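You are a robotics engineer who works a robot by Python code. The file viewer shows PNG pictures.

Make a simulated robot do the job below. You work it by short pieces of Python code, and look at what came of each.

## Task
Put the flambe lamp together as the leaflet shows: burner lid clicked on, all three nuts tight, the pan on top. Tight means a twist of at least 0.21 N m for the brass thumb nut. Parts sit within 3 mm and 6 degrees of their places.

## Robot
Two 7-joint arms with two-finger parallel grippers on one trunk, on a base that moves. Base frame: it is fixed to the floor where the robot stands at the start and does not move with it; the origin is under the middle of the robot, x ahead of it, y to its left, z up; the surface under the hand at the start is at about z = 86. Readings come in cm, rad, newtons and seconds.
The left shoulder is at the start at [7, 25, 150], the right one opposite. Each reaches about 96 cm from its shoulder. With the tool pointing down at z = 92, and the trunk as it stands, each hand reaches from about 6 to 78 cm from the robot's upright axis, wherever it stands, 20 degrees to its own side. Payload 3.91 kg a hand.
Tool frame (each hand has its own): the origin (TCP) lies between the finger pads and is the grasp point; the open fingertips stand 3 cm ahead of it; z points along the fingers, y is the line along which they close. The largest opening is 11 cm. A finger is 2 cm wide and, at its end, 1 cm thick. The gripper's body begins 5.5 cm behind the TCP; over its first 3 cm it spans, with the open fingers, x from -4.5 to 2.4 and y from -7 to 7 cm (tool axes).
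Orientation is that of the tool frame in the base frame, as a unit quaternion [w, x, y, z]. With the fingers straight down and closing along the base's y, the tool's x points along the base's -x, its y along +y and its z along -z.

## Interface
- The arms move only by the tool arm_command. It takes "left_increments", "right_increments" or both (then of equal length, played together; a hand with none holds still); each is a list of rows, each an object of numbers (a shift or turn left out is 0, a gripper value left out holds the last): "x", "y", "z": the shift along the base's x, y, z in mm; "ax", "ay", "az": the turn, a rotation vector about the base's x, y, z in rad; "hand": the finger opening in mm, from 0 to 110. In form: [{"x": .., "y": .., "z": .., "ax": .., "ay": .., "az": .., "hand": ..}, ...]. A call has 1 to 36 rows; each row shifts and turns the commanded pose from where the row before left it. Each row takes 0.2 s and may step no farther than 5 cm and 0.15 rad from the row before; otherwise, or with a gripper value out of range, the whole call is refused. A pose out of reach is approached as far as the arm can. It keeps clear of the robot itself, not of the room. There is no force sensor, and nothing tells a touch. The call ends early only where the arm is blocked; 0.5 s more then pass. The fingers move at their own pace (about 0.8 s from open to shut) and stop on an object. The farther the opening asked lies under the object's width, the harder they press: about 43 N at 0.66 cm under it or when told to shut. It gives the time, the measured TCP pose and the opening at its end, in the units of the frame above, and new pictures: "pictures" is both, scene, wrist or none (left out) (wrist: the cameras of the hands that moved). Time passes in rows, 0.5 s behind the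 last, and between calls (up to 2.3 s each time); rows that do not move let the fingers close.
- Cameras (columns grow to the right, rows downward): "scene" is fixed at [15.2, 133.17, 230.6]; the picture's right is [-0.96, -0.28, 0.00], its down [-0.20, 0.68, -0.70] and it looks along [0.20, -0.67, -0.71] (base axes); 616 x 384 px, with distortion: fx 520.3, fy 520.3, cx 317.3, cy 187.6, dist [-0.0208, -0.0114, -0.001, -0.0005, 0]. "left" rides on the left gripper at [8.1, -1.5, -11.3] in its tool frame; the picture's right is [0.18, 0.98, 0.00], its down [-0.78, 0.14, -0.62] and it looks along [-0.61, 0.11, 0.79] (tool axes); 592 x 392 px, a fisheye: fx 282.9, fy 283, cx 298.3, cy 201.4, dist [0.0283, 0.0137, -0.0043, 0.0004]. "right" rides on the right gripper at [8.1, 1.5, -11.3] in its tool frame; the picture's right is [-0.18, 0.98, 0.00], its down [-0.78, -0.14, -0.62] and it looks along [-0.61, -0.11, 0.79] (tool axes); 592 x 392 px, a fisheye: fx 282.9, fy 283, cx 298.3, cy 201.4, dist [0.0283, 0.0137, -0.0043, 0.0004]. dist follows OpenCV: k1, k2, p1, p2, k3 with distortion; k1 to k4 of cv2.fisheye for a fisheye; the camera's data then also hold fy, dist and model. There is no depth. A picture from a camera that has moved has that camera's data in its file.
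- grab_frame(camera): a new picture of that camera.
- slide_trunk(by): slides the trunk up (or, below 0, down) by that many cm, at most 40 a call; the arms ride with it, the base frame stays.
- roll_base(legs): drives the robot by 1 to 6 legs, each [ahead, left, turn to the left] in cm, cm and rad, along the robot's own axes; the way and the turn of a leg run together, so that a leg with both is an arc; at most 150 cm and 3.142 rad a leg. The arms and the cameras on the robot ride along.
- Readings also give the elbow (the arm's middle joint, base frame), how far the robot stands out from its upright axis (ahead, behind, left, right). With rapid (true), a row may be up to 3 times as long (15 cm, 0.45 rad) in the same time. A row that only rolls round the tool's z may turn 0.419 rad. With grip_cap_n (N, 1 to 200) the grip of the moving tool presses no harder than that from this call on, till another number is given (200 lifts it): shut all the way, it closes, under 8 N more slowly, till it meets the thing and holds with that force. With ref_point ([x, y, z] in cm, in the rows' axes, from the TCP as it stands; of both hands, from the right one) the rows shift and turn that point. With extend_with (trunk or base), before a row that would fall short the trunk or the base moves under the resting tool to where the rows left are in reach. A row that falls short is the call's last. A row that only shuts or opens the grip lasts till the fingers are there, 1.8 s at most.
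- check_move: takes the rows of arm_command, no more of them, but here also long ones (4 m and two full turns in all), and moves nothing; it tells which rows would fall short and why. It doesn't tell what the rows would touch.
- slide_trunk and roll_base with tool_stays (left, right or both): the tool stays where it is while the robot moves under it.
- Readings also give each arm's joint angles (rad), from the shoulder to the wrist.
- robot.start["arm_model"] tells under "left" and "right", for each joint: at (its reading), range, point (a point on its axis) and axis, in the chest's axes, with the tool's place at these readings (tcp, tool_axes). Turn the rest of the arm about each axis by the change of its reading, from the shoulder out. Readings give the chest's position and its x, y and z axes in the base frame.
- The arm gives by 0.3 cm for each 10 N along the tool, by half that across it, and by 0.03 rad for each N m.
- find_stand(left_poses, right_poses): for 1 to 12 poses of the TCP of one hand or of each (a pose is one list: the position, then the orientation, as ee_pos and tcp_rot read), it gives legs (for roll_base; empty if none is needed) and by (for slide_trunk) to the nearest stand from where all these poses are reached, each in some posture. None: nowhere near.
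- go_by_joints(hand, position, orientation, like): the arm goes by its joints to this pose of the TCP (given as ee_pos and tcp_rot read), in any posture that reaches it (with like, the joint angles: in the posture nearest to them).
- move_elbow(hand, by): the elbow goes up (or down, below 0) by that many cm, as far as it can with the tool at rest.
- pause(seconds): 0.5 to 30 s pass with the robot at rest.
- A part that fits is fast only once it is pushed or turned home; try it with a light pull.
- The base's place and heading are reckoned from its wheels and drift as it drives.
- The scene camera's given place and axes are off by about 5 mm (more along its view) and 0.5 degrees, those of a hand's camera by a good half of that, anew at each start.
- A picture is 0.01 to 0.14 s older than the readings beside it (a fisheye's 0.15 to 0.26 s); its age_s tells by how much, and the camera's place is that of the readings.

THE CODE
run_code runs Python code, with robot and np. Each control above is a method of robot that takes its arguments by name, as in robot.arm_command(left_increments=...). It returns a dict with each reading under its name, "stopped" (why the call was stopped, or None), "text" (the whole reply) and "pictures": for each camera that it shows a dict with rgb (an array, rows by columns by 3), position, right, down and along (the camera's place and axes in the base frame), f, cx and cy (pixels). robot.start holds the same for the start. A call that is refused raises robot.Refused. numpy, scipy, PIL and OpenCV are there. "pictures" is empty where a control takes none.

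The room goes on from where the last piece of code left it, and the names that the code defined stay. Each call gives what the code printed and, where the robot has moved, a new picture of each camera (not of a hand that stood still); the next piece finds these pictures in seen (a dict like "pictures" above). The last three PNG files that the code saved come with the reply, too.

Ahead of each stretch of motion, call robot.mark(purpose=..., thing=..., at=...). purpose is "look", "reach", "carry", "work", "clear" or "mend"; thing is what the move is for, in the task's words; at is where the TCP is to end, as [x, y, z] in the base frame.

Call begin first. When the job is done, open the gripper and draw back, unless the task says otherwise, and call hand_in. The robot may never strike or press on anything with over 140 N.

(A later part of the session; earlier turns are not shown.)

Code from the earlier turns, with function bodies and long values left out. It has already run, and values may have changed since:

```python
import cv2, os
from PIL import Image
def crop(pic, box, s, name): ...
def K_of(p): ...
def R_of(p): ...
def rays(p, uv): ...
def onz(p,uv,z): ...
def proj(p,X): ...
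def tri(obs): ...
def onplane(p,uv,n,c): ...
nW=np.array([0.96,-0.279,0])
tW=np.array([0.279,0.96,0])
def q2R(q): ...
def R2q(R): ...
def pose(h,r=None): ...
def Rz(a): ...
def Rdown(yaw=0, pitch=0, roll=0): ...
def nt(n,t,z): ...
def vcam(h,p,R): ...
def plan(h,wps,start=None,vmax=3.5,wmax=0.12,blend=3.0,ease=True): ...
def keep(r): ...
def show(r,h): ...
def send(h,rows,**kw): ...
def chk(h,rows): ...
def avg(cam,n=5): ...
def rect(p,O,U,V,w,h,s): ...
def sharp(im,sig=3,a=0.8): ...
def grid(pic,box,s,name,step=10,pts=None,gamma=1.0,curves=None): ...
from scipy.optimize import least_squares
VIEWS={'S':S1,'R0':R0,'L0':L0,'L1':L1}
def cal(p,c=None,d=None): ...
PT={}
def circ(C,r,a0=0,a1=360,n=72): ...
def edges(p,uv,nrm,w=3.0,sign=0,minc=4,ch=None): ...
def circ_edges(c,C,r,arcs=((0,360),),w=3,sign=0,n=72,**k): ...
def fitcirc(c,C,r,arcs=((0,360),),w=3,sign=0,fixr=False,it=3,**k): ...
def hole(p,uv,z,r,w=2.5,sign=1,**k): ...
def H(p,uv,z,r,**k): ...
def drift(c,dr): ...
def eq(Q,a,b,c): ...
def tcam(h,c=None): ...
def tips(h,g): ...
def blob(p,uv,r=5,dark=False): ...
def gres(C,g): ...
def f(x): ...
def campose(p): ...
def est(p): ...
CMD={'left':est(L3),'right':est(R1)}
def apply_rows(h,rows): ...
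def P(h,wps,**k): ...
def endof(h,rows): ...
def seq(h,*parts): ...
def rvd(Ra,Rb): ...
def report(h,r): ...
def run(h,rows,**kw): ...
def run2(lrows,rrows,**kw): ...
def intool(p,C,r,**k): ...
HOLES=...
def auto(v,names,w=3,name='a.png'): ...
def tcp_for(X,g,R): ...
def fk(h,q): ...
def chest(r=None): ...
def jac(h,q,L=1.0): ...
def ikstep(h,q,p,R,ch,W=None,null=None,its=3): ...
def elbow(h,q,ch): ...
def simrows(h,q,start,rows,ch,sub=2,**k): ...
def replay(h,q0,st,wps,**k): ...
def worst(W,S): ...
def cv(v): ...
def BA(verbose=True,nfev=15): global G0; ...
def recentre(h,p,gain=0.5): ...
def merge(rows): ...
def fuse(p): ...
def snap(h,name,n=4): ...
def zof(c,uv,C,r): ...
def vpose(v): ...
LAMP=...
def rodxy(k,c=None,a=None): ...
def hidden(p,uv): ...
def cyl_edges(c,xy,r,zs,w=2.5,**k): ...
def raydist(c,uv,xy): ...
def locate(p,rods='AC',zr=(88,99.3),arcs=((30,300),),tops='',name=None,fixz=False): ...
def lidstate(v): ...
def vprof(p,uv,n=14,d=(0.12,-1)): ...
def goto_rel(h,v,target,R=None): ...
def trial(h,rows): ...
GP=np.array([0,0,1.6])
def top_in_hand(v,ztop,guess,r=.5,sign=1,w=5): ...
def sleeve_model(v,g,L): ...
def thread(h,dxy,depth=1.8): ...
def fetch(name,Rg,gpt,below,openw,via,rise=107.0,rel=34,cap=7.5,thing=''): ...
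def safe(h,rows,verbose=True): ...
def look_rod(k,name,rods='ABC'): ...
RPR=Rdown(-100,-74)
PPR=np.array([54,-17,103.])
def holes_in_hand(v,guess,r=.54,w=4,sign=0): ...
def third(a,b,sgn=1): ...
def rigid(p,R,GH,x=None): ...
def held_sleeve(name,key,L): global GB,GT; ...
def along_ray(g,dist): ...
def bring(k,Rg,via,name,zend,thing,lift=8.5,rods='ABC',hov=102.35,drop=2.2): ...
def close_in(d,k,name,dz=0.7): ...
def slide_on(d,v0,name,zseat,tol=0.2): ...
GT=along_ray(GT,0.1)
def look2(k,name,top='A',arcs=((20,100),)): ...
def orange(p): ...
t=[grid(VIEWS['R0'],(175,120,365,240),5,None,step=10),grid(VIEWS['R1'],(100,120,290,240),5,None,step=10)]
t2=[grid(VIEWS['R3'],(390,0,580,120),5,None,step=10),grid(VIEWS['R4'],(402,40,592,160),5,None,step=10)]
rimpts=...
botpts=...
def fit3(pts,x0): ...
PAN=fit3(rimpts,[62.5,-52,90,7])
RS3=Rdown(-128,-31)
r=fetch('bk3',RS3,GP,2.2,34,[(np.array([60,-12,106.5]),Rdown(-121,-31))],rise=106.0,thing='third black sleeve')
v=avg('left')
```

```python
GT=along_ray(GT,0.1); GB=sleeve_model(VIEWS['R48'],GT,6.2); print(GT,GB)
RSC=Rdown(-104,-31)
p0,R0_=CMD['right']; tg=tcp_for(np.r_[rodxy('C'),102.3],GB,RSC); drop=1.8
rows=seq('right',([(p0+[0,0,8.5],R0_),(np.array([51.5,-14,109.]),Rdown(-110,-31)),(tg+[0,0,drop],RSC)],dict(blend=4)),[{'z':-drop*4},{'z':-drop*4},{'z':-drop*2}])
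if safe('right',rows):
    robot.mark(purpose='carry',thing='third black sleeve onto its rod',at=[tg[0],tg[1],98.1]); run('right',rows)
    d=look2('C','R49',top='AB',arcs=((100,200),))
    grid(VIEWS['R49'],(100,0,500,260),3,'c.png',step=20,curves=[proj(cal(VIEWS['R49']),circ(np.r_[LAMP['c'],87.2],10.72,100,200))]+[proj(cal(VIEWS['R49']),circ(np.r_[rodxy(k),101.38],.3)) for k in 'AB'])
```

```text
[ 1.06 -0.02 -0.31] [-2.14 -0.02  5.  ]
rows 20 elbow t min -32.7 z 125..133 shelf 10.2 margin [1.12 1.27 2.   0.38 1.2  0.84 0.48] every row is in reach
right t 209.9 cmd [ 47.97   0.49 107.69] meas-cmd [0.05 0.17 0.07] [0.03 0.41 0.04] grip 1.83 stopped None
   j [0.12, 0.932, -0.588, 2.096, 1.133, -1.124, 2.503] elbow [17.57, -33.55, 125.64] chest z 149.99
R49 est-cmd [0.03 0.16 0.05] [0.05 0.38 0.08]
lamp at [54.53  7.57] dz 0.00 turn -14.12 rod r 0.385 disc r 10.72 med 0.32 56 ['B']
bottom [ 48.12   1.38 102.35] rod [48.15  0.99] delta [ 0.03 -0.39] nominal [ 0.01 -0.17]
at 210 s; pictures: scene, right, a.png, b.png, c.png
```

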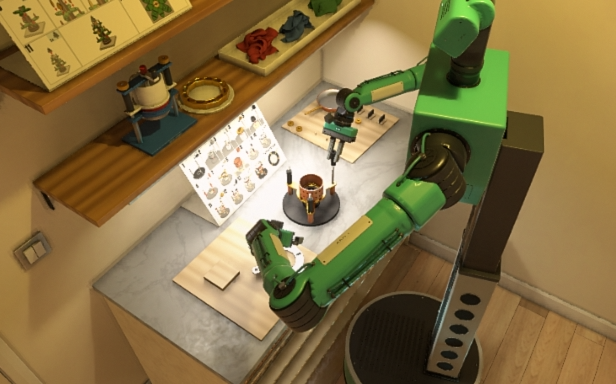

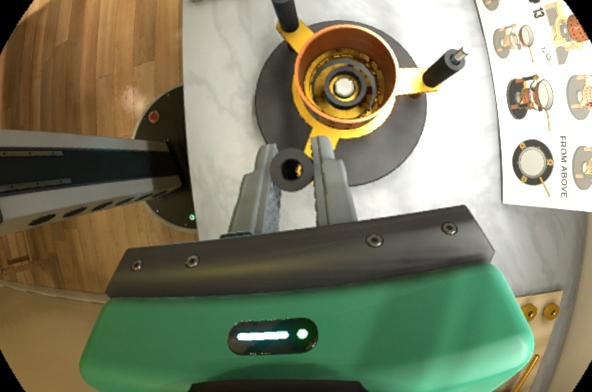

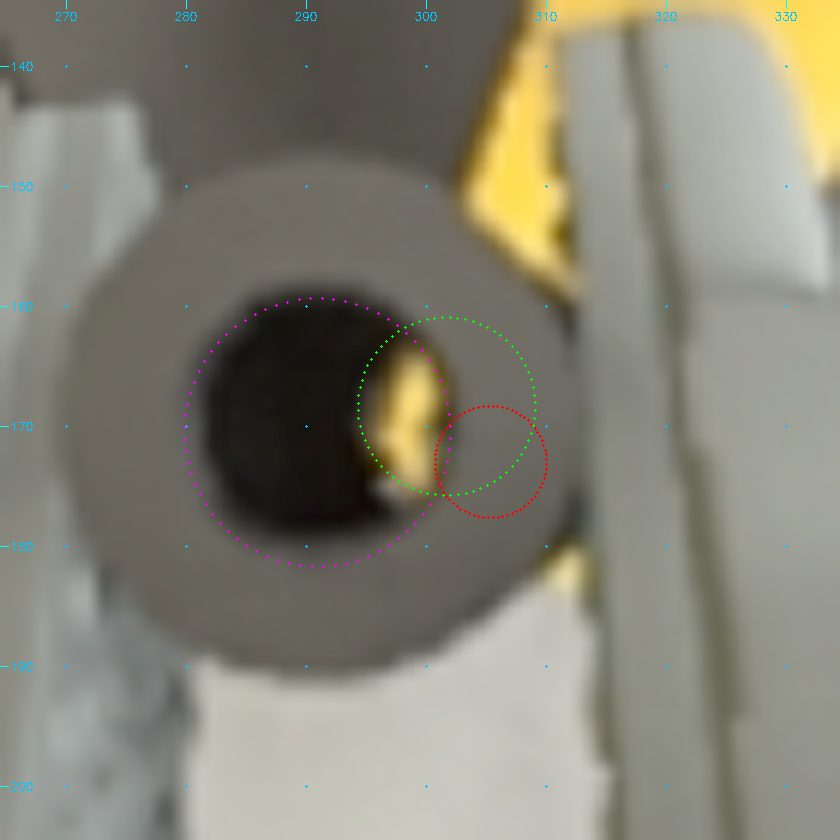

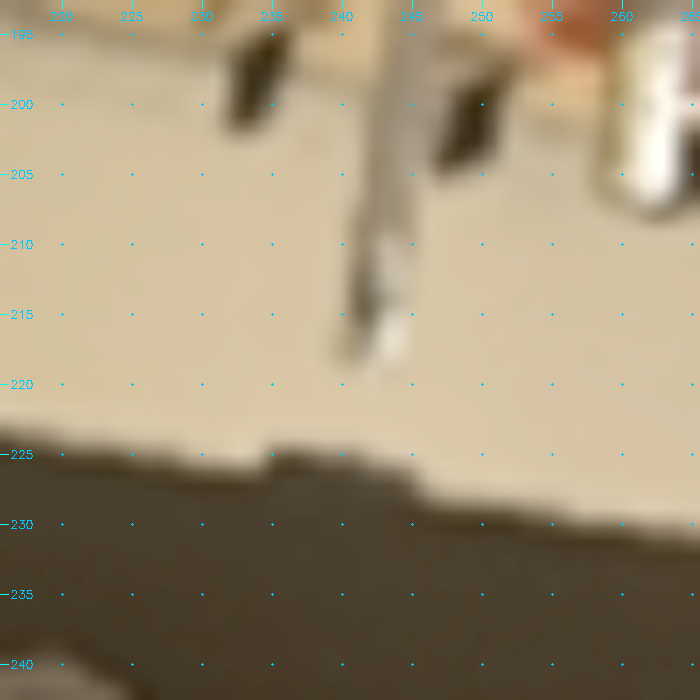

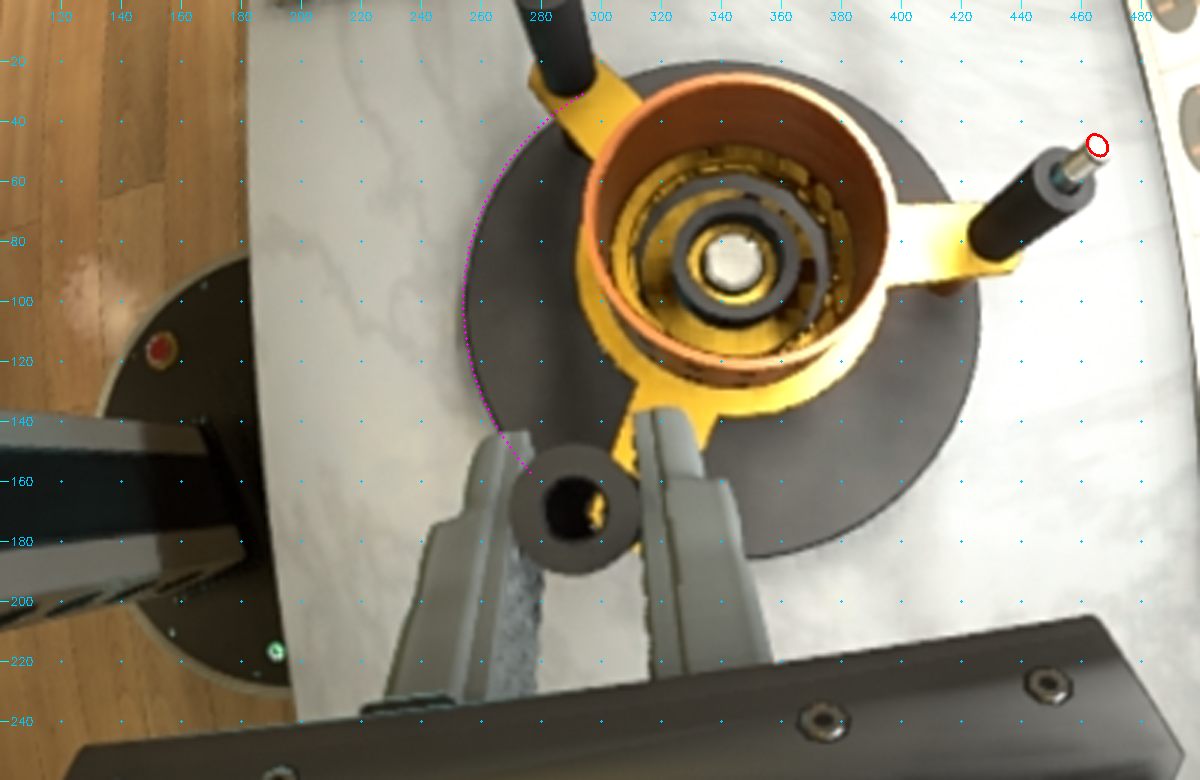

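```python
v=VIEWS['R49']; p,R=v['tcp']; c=cal(v)
x=locate(v,rods='',tops='',arcs=((-95,-28),(5,85),(130,190)),fixz=True); rd=rodxy('C',x[:2],x[3]); print(rd,rd-(p+R@GB)[:2])
print(proj(c,np.r_[rd,101.38]), onz(c,(302.7,170),102.4), onz(c,(302.7,169),102.4))
grid(v,(275,152,310,187),24,'a.png',step=5,gamma=.5)
```

```text
lamp at [54.51  7.59] dz -0.00 turn -14.55 rod r 0.385 disc r 10.69 med 0.27 138 []
[48.08  1.06] [-0.04 -0.31]
[[304.09 172.41]] [ 48.14   1.25 102.4 ] [ 48.17   1.31 102.4 ]
at 210 s; pictures: a.png
```

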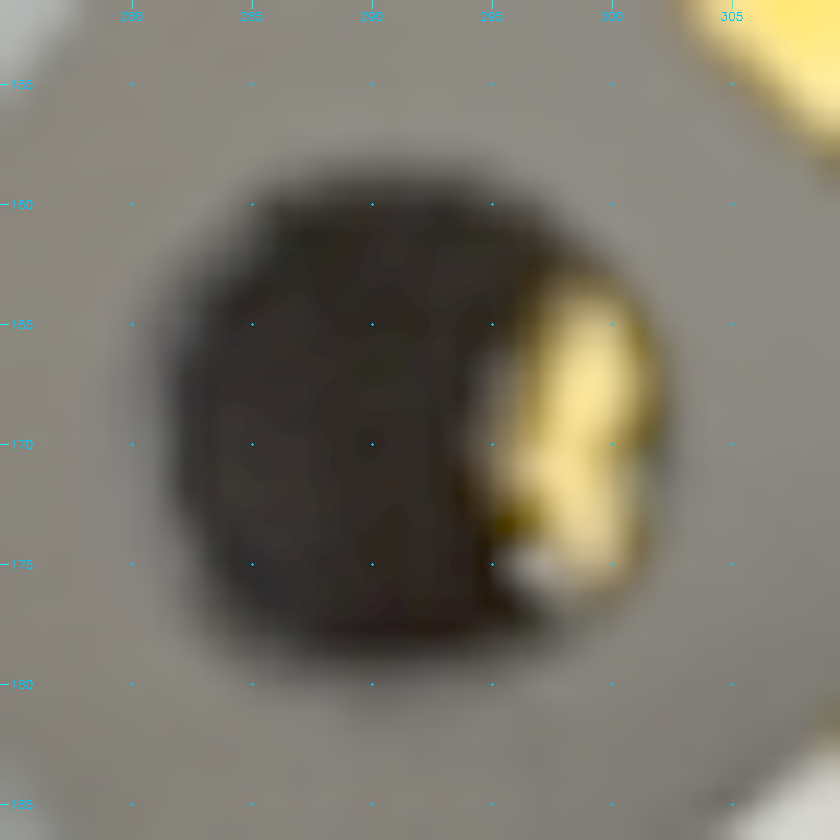

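```python
run('right',[{'x':1.3,'y':-2.4,'z':-1.0},{'z':-3.7},{'z':-3.7}])
d=look2('C','R50',top='',arcs=((-95,-28),(5,85),(130,190)))
```

```text
right t 210.9 cmd [ 48.1    0.25 106.85] meas-cmd [0.08 0.14 0.12] [-0.05  0.35  0.02] grip 1.83 stopped None
   j [0.115, 0.927, -0.592, 2.075, 1.131, -1.112, 2.484] elbow [17.35, -33.34, 125.43] chest z 149.99
R50 est-cmd [0.02 0.14 0.1 ] [0.   0.32 0.02]
lamp at [54.6   7.73] dz -0.00 turn -14.55 rod r 0.385 disc r 10.70 med 0.3 140 []
bottom [ 48.25   1.11 101.56] rod [48.17  1.2 ] delta [-0.08  0.09] nominal [-0.12  0.1 ]
at 211 s; pictures: scene, right, a.png, b.png
```

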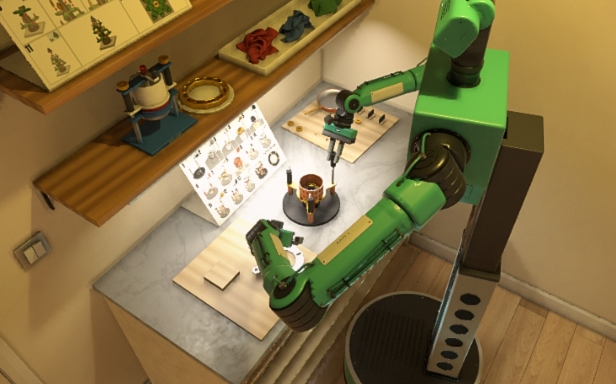

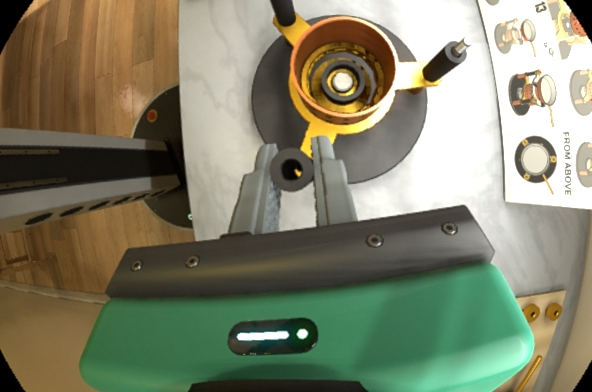

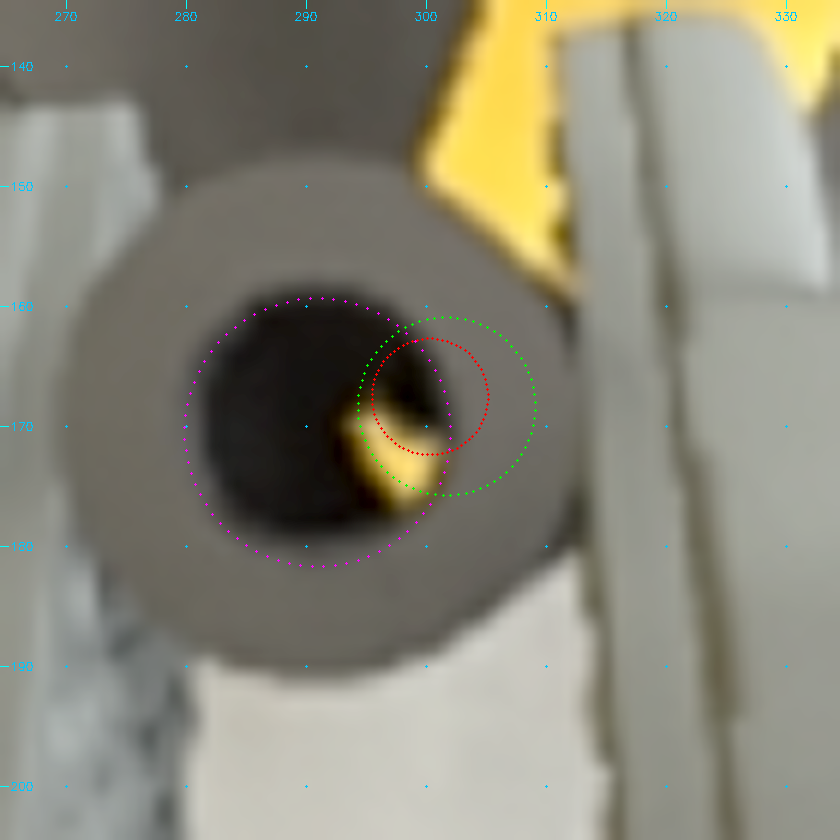

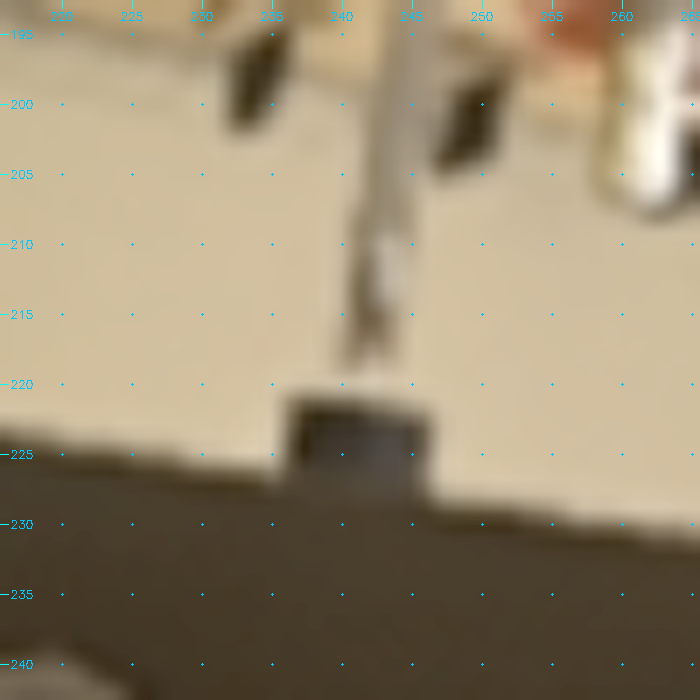

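```python
run('right',[{'x':0.4,'y':1.9,'z':-0.7},{'z':-2.0}])
d=look2('C','R51',top='',arcs=((-95,-28),(5,85),(130,190)))
```

```text
right t 211.7 cmd [ 48.14   0.44 106.58] meas-cmd [-0.    0.01  0.11] [-0.06  0.3   0.17] grip 1.83 stopped None
   j [0.113, 0.92, -0.595, 2.07, 1.124, -1.11, 2.482] elbow [17.56, -32.85, 125.37] chest z 149.99
R51 est-cmd [-0.02  0.08  0.01] [-0.01  0.34  0.08]
lamp at [54.57  7.65] dz 0.00 turn -14.55 rod r 0.385 disc r 10.72 med 0.21 139 []
bottom [ 48.25   1.24 101.19] rod [48.14  1.12] delta [-0.1  -0.12] nominal [-0.12 -0.03]
at 212 s; pictures: scene, right, a.png, b.png
```

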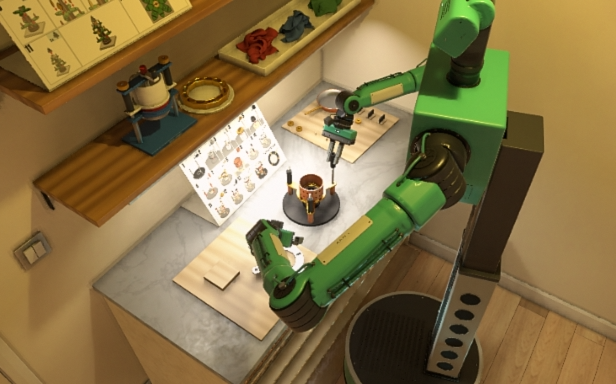

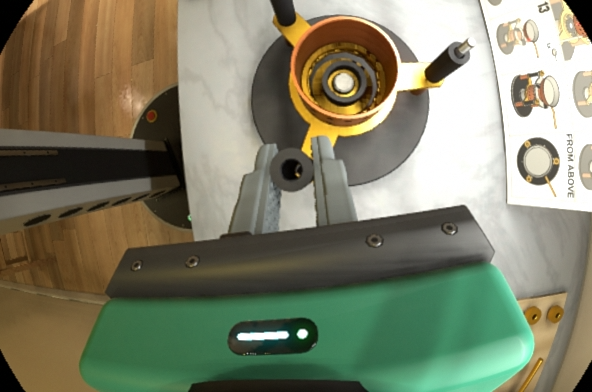

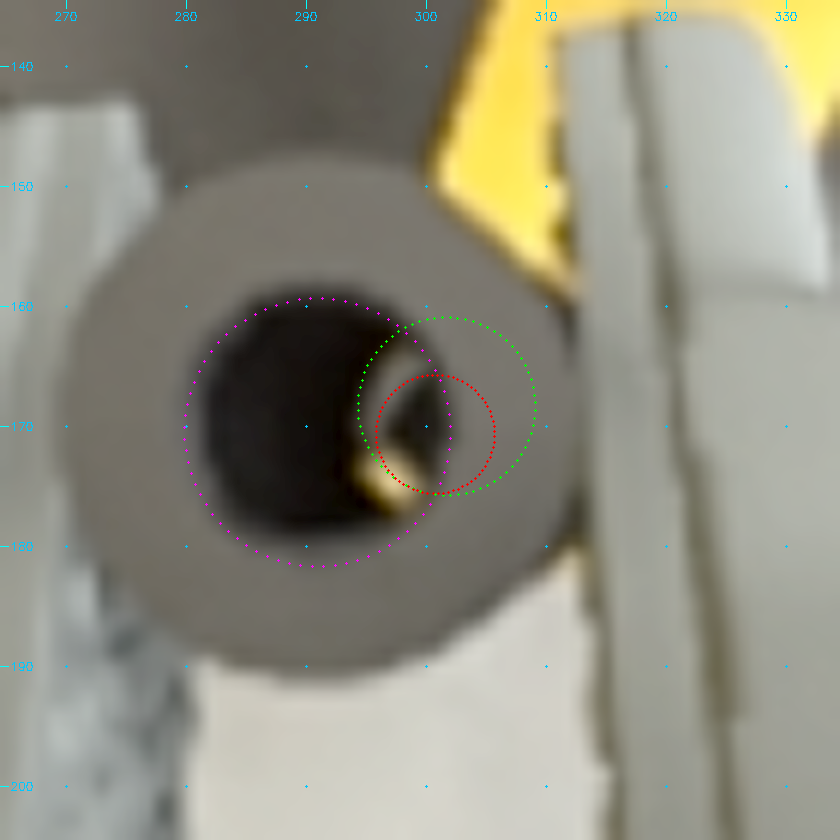

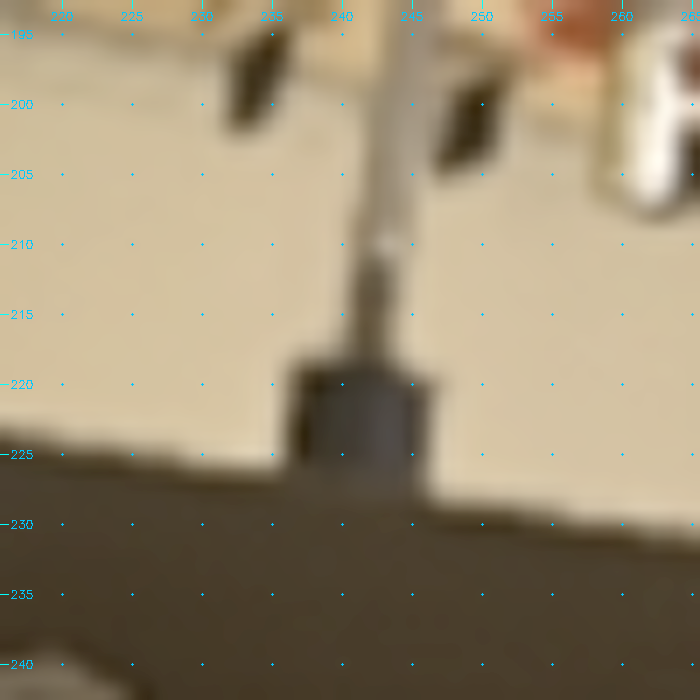

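```python
print(slide_on((0.03,0.0),VIEWS['R51'],'R52',92.72))
```

```text
right t 213.1 cmd [ 48.17   0.44 104.78] meas-cmd [-0.11  0.06  0.07] [-0.03  0.5   0.06] grip 1.83 stopped None
   j [0.103, 0.901, -0.609, 2.032, 1.112, -1.087, 2.454] elbow [17.08, -32.41, 124.45] chest z 149.99
R52 est-cmd [-0.07  0.11  0.05] [-0.    0.48  0.06]
top in hand [ 1.12  0.01 -0.28] [ 1.06 -0.02 -0.31] give 0.05
right t 214.6 cmd [48.17  0.44 98.08] meas-cmd [-0.17  0.12  0.1 ] [0.03 0.41 0.04] grip 1.84 stopped None
   j [0.077, 0.84, -0.663, 1.883, 1.08, -0.986, 2.349] elbow [16.35, -30.98, 122.4] chest z 150.03
R52b est-cmd [-0.17  0.15  0.1 ] [0.12 0.35 0.09]
bottom [48.13  1.32 92.79]
True
at 215 s; pictures: scene, right
```

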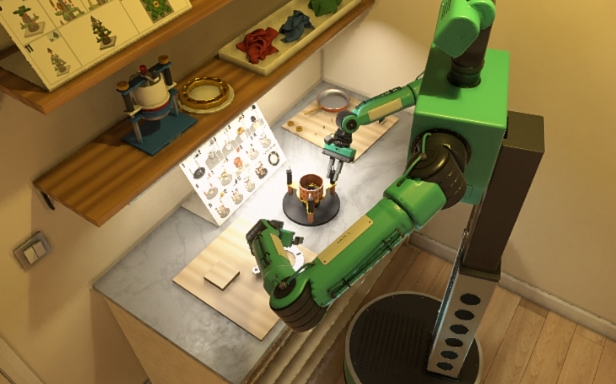

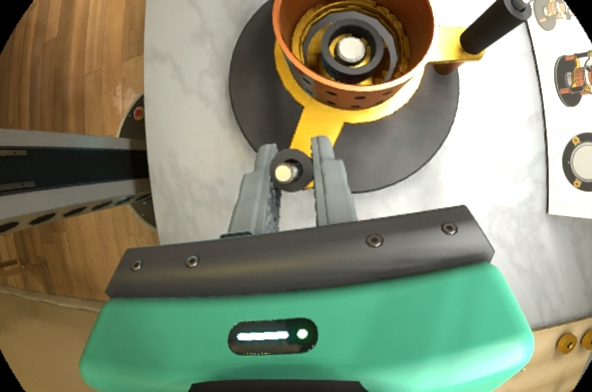

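```python
RC=np.mean([PT[k] for k in('th1','th2','th3')],0); print(RC,[ (k,PT[k]) for k in PT if k[0]=='t'])
out=[]
for n,v in VIEWS.items():
    if n=='S': continue
    try: c=cv(n)
    except Exception as e: continue
    u=proj(c,RC)[0]; d=np.linalg.norm(np.array(c['position'])-RC)
    if 40<u[0]<550 and 10<u[1]<260 and (RC-c['position'])@c['along']>0: out.append((d,n,u))
out.sort(key=lambda a:a[0]); print([(round(d),n,u.round()) for d,n,u in out])
ims=[]
for d,n,u in out[:6]:
    c=cv(n); im=np.ascontiguousarray(rect(c,RC+[12,12,0],[0,-1,0],[-1,0,0],24,24,25)); cv2.putText(im,n,(10,30),0,1,(255,0,0),2); ims.append(im)
Image.fromarray(np.concatenate([np.concatenate(ims[i:i+3],1) for i in range(0,len(ims),3)],0)).save('a.png')
```

```text
[55.95 37.09 89.12] [('tank', array([59.7 , 56.73, 90.35])), ('th1', array([47.23, 40.1 , 89.12])), ('ts1', array([51.53, 33.22, 89.12])), ('ts2', array([54.82, 42.85, 89.12])), ('th2', array([62.92, 43.14, 89.13])), ('th3', array([57.71, 28.02, 89.12])), ('ts3', array([61.54, 35.12, 89.12]))]
[(31, 'L3', array([ 89., 110.])), (40, 'L18', array([543., 114.])), (41, 'L17', array([537., 110.])), (42, 'L16', array([533., 106.])), (42, 'L8', array([534., 105.])), (45, 'R47', array([124.,  20.])), (46, 'R46', array([131.,  25.])), (46, 'R45', array([135.,  25.])), (50, 'L0', array([442., 205.])), (68, 'R37', array([265.,  45.])), (68, 'R38', array([265.,  44.]))]
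at 215 s; pictures: a.png
```

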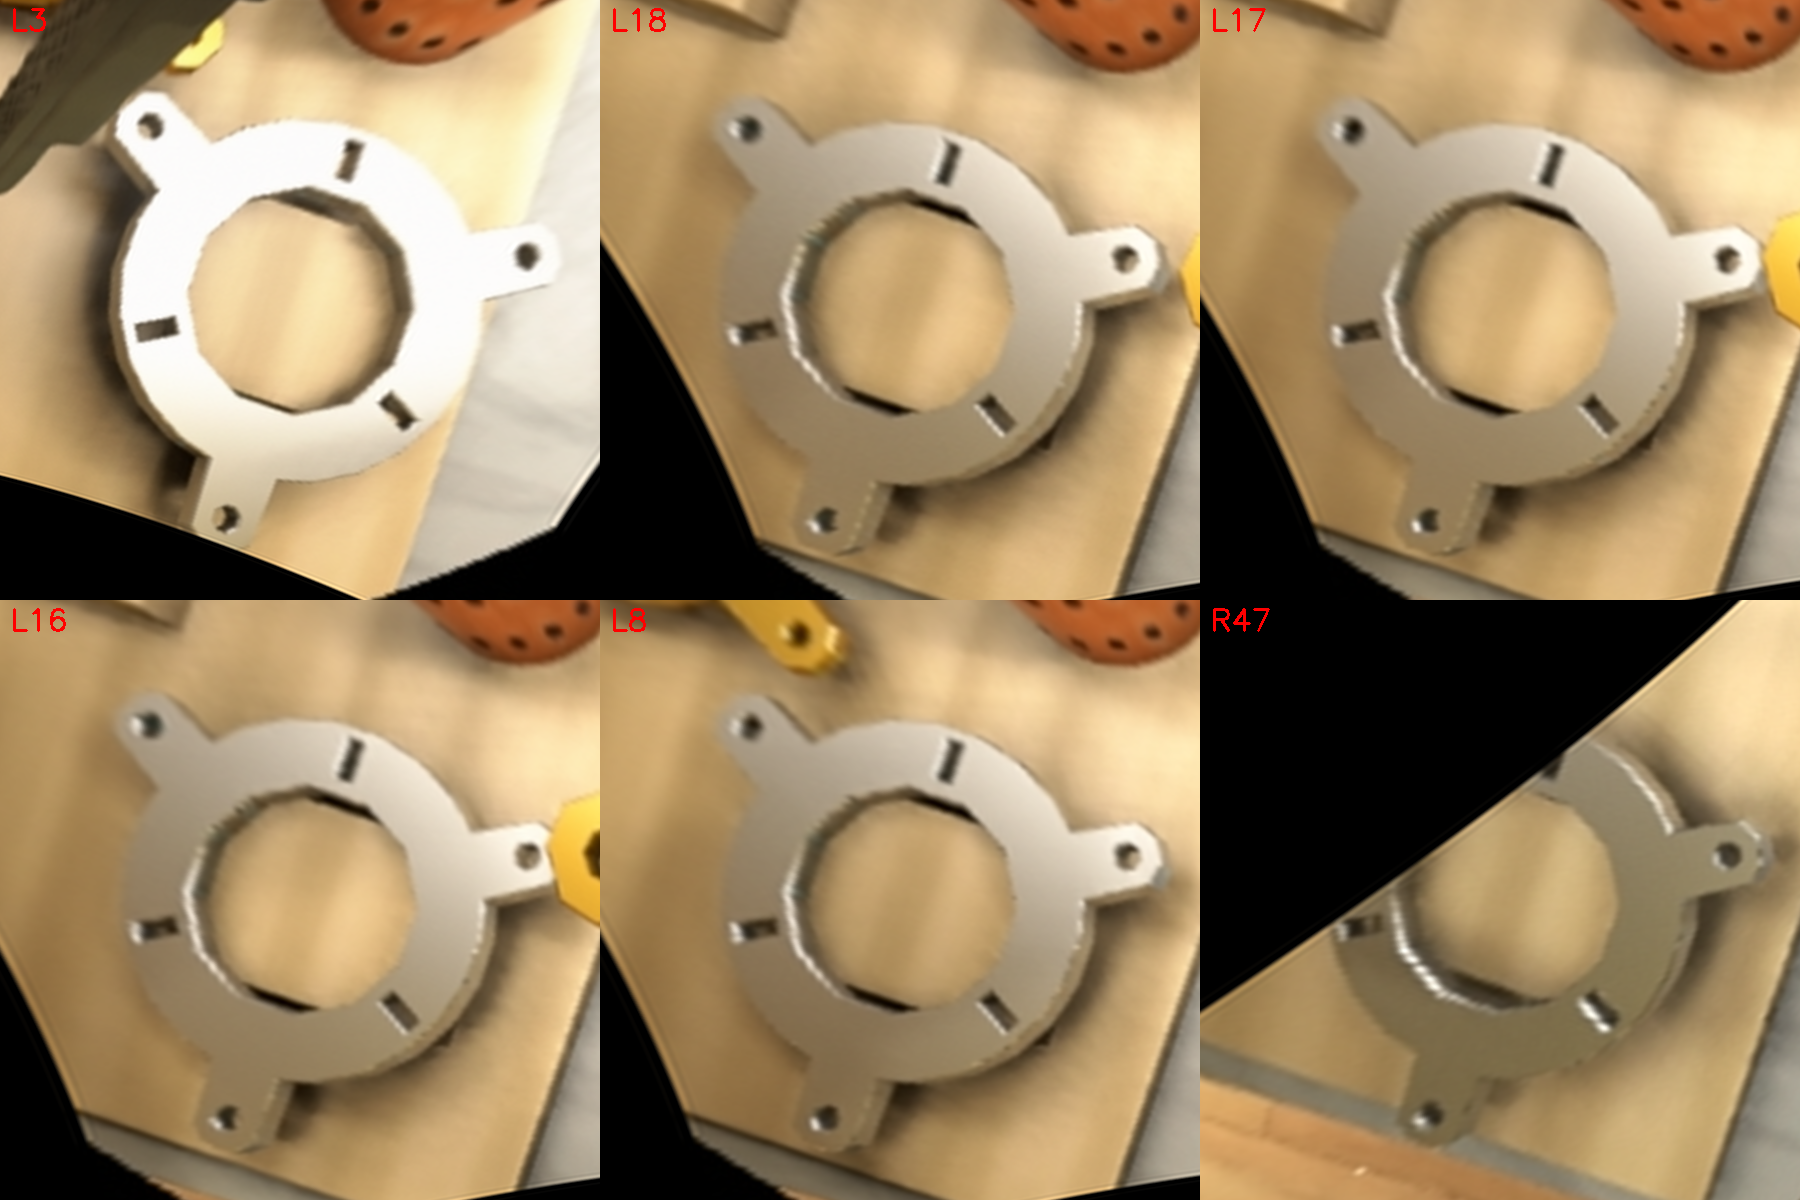

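```python
ang={k:np.degrees(np.arctan2(*(PT[k]-RC)[1::-1])) for k in('th1','th2','th3','ts1','ts2','ts3')}; print(ang,{k:round(np.linalg.norm(PT[k]-RC),2) for k in ang})
a=np.radians(ang['th3']); er=np.array([np.cos(a),np.sin(a),0]); et=np.array([-np.sin(a),np.cos(a),0])
ims=[]
for n in ['L3','L18','R46']:
    c=cv(n); print(n,c['position'])
    im=np.ascontiguousarray(rect(c,RC+2*er+4*et,er,-et,10,8,60))
    for r_ in range(3,12): cv2.line(im,(int((r_-2)*60),230),(int((r_-2)*60),250),(255,0,0),1); cv2.putText(im,str(r_),(int((r_-2)*60)-5,20),0,.5,(255,0,0),1)
    ims.append(im)
Image.fromarray(np.concatenate(ims,1)).save('a.png')
vl=avg('left'); grid(vl,(130,0,460,230),4,'b.png',step=20)
grid(VIEWS['R38'],(180,0,420,240),5,'c.png',step=20)
```

```text
{'th1': np.float64(160.9617159934668), 'th2': np.float64(40.964446113358136), 'th3': np.float64(-79.0258831258398), 'ts1': np.float64(-138.87942025949337), 'ts2': np.float64(101.10336719183631), 'ts3': np.float64(-19.418924717865103)} {'th1': np.float64(9.23), 'th2': np.float64(9.23), 'th3': np.float64(9.23), 'ts1': np.float64(5.88), 'ts2': np.float64(5.87), 'ts3': np.float64(5.92)}
L3 [ 51.21  57.72 111.27]
L18 [ 46.28   8.44 115.34]
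R46 [ 64.94   4.76 120.67]
at 215 s; pictures: a.png, b.png, c.png
```

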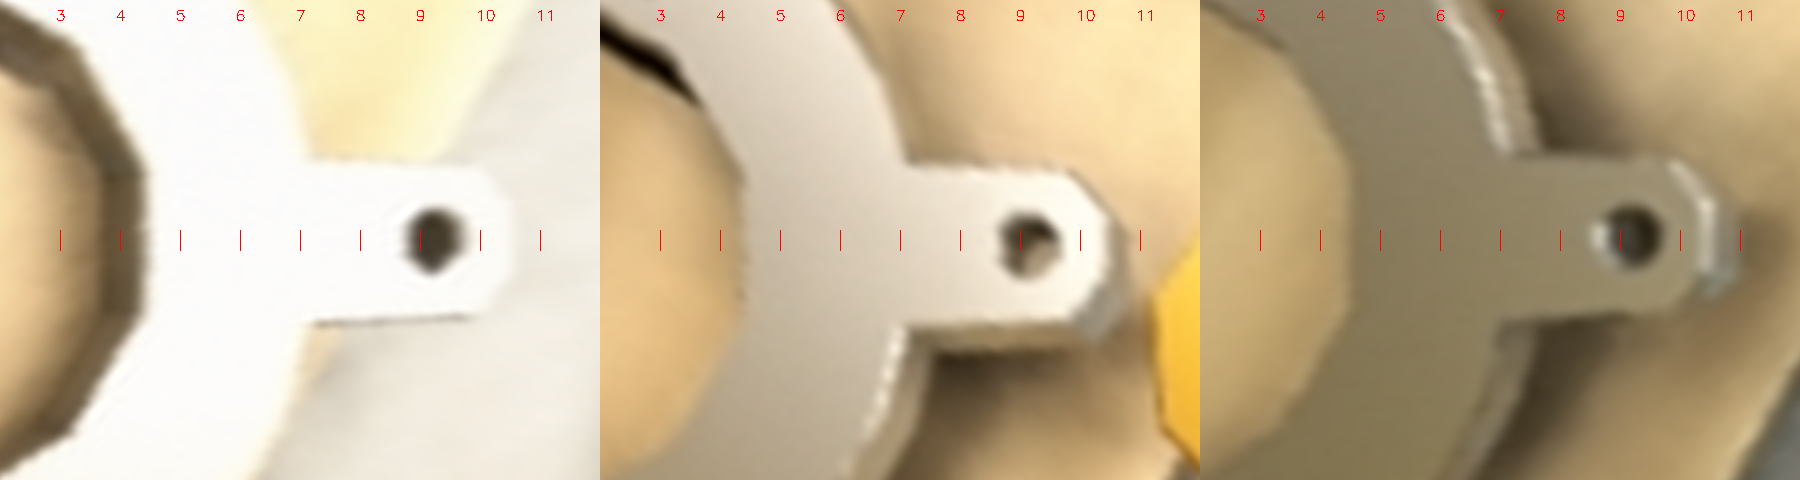

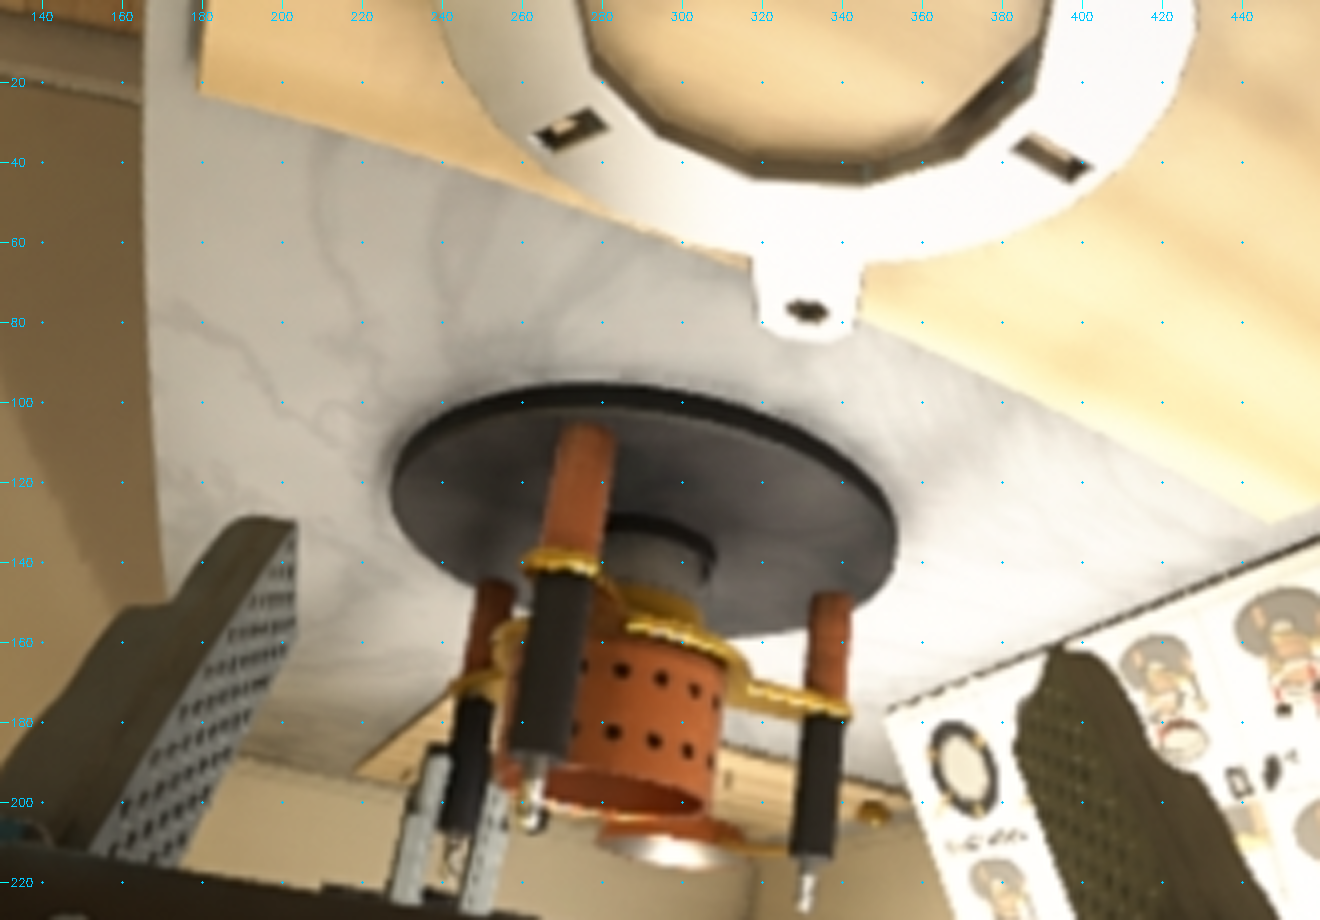

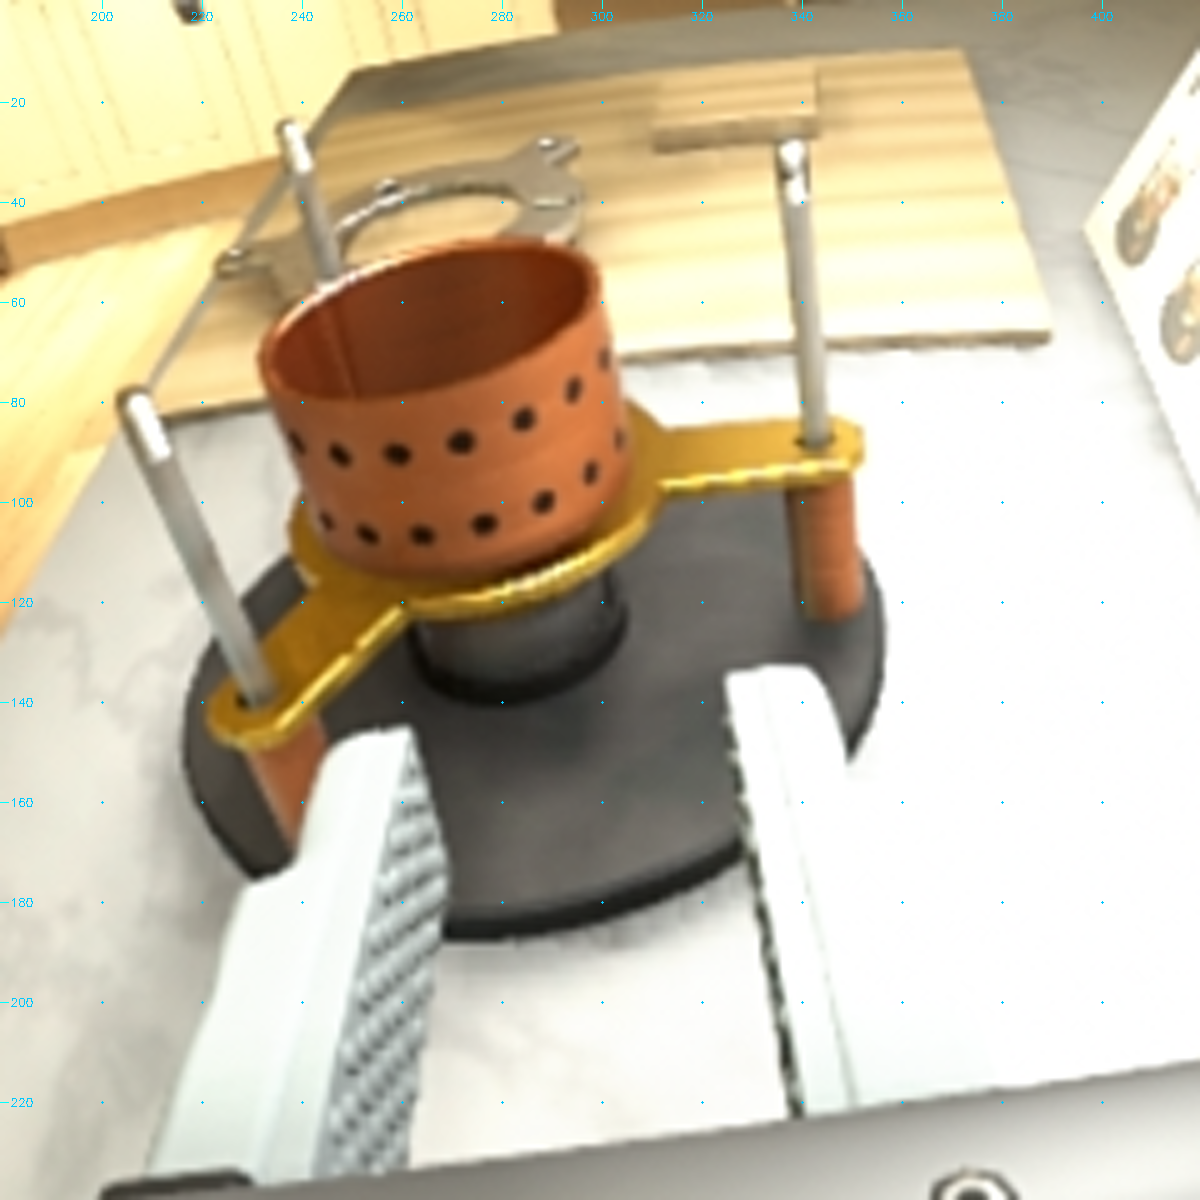

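```python
p0,R0_=CMD['right']
rows=seq('right',[{'hand':34}],([(np.r_[p0[:2],106.0],R0_),(np.array([51,-10,106.]),Rdown(-102,-52),46),(PPR,RPR)],dict(blend=3.0)))
if safe('right',rows):
    robot.mark(purpose='clear',thing='third black sleeve',at=list(PPR)); run('right',rows)
RG=Rdown(ang['th3']+90); gp=RC+7.48*er; gp[2]=91.0; print(gp)
rows=seq('left',([(gp+[0,1,8],RG,82),(gp+[0,0,3.0],RG)],dict(blend=3.0)))
trial('left',rows); print(robot.check_move(left_increments=merge(rows))['text'][:200])
robot.mark(purpose='reach',thing='top ring',at=list(gp)); run('left',rows)
v=snap('left','L25'); snap('right','R53')
HOLES.update({k:(0.53,1) for k in('th1','th2','th3')})
c=cal(v)
grid(v,(100,0,592,260),3,'a.png',step=20,curves=[proj(c,circ(PT[k],.53)) for k in('th1','th3')],pts=proj(c,np.array([PT['ts1'],PT['ts2'],RC+4.45*er,RC+10.52*er])))
```

```text
rows 12 elbow t min -30.2 z 123..129 shelf 16.5 margin [1.1  1.22 1.9  0.48 0.65 0.62 0.56] every row is in reach
right t 217.8 cmd [ 54. -17. 103.] meas-cmd [-0.24  0.19  0.24] [-0.26  0.22 -0.11] grip 4.66 stopped None
   j [0.051, 0.817, -0.251, 1.25, 2.203, -1.382, 1.262] elbow [16.38, -30.74, 122.56] chest z 150.09
[57.38 29.74 91.  ]
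  margin [1.91 0.79 0.81 0.7  1.18 0.72 1.62] elbow t 70.7 z 126..136 shelf 21.9 end [ 0.89  0.38 -1.6   1.45  0.96 -1.24  1.37]
every row is in reach
left t 222.3 cmd [57.38 29.74 94.  ] meas-cmd [-0.04  0.14  0.05] [0.11 0.01 0.05] grip 8.32 stopped None
   j [0.873, 0.386, -1.566, 1.45, 0.932, -1.258, 1.36] elbow [41.7, 61.34, 125.59] chest z 150.05
L25 est-cmd [-0.04  0.15 -0.07] [ 0.18 -0.01  0.07]
R53 est-cmd [-0.23  0.24  0.11] [-0.35  0.28 -0.05]
at 222 s; pictures: scene, right, left, a.png
```

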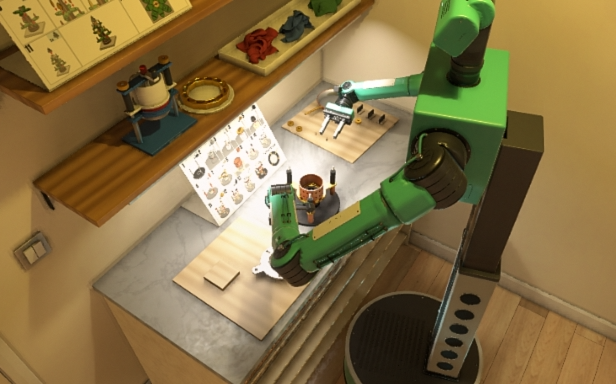

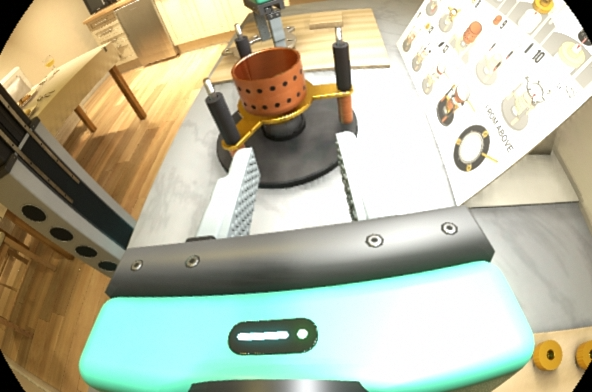

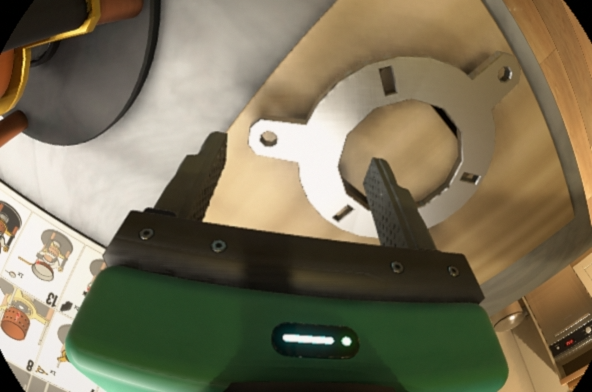

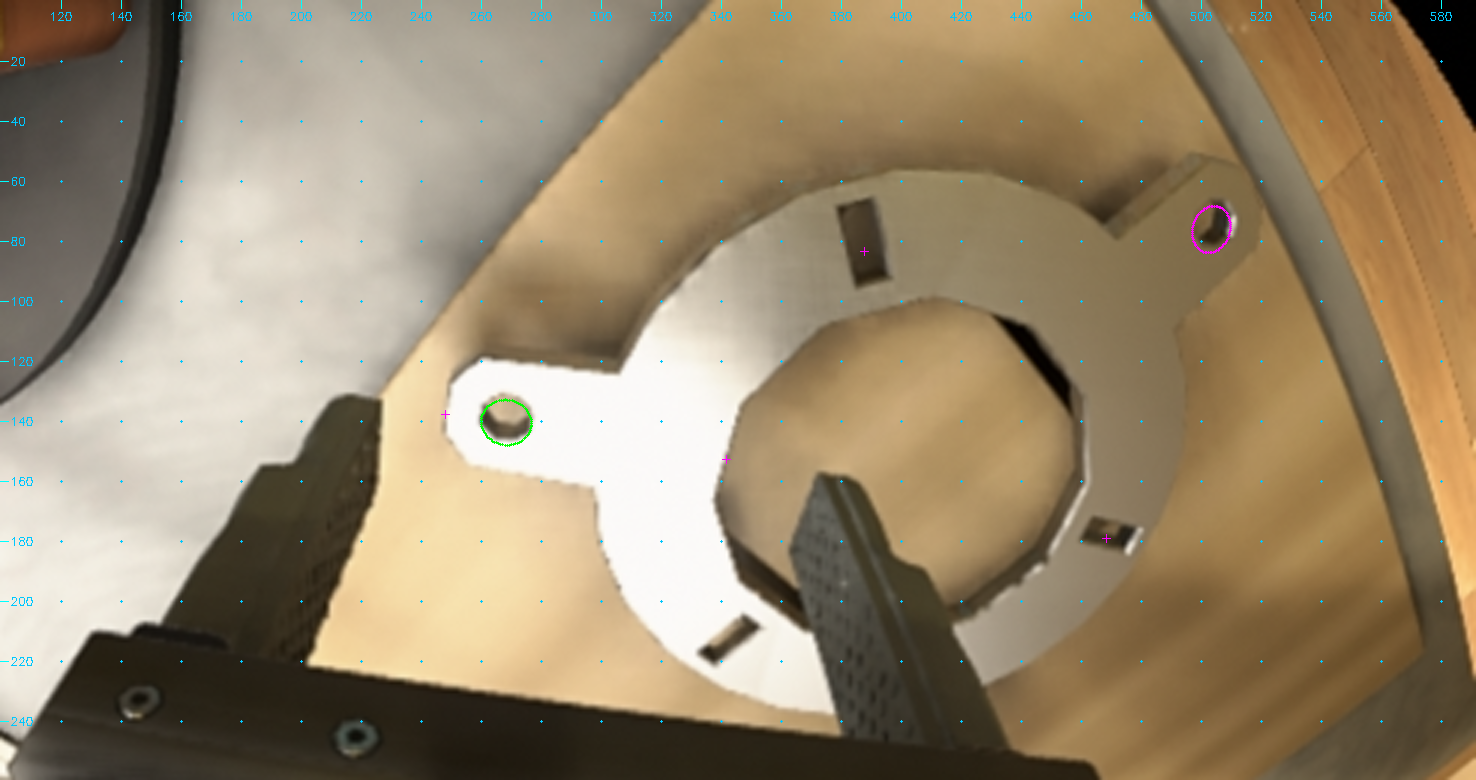

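```python
v=VIEWS['L25']; c=cal(v)
im=np.ascontiguousarray(rect(c,RC-8*er-10.5*et,er,et,19.5,18.5,60)); 
for a_ in range(-8,12): cv2.putText(im,str(a_),((a_+8)*60-5,15),0,.5,(255,0,0),1)
for b_ in range(-10,9):
    cv2.putText(im,str(b_),(2,int((b_+10.5)*60)+5),0,.5,(255,0,0),1)
    for a_ in range(-8,12): cv2.circle(im,((a_+8)*60,int((b_+10.5)*60)),1,(0,0,255),-1)
Image.fromarray(im).save('a.png')
```

```text
at 222 s; pictures: a.png
```

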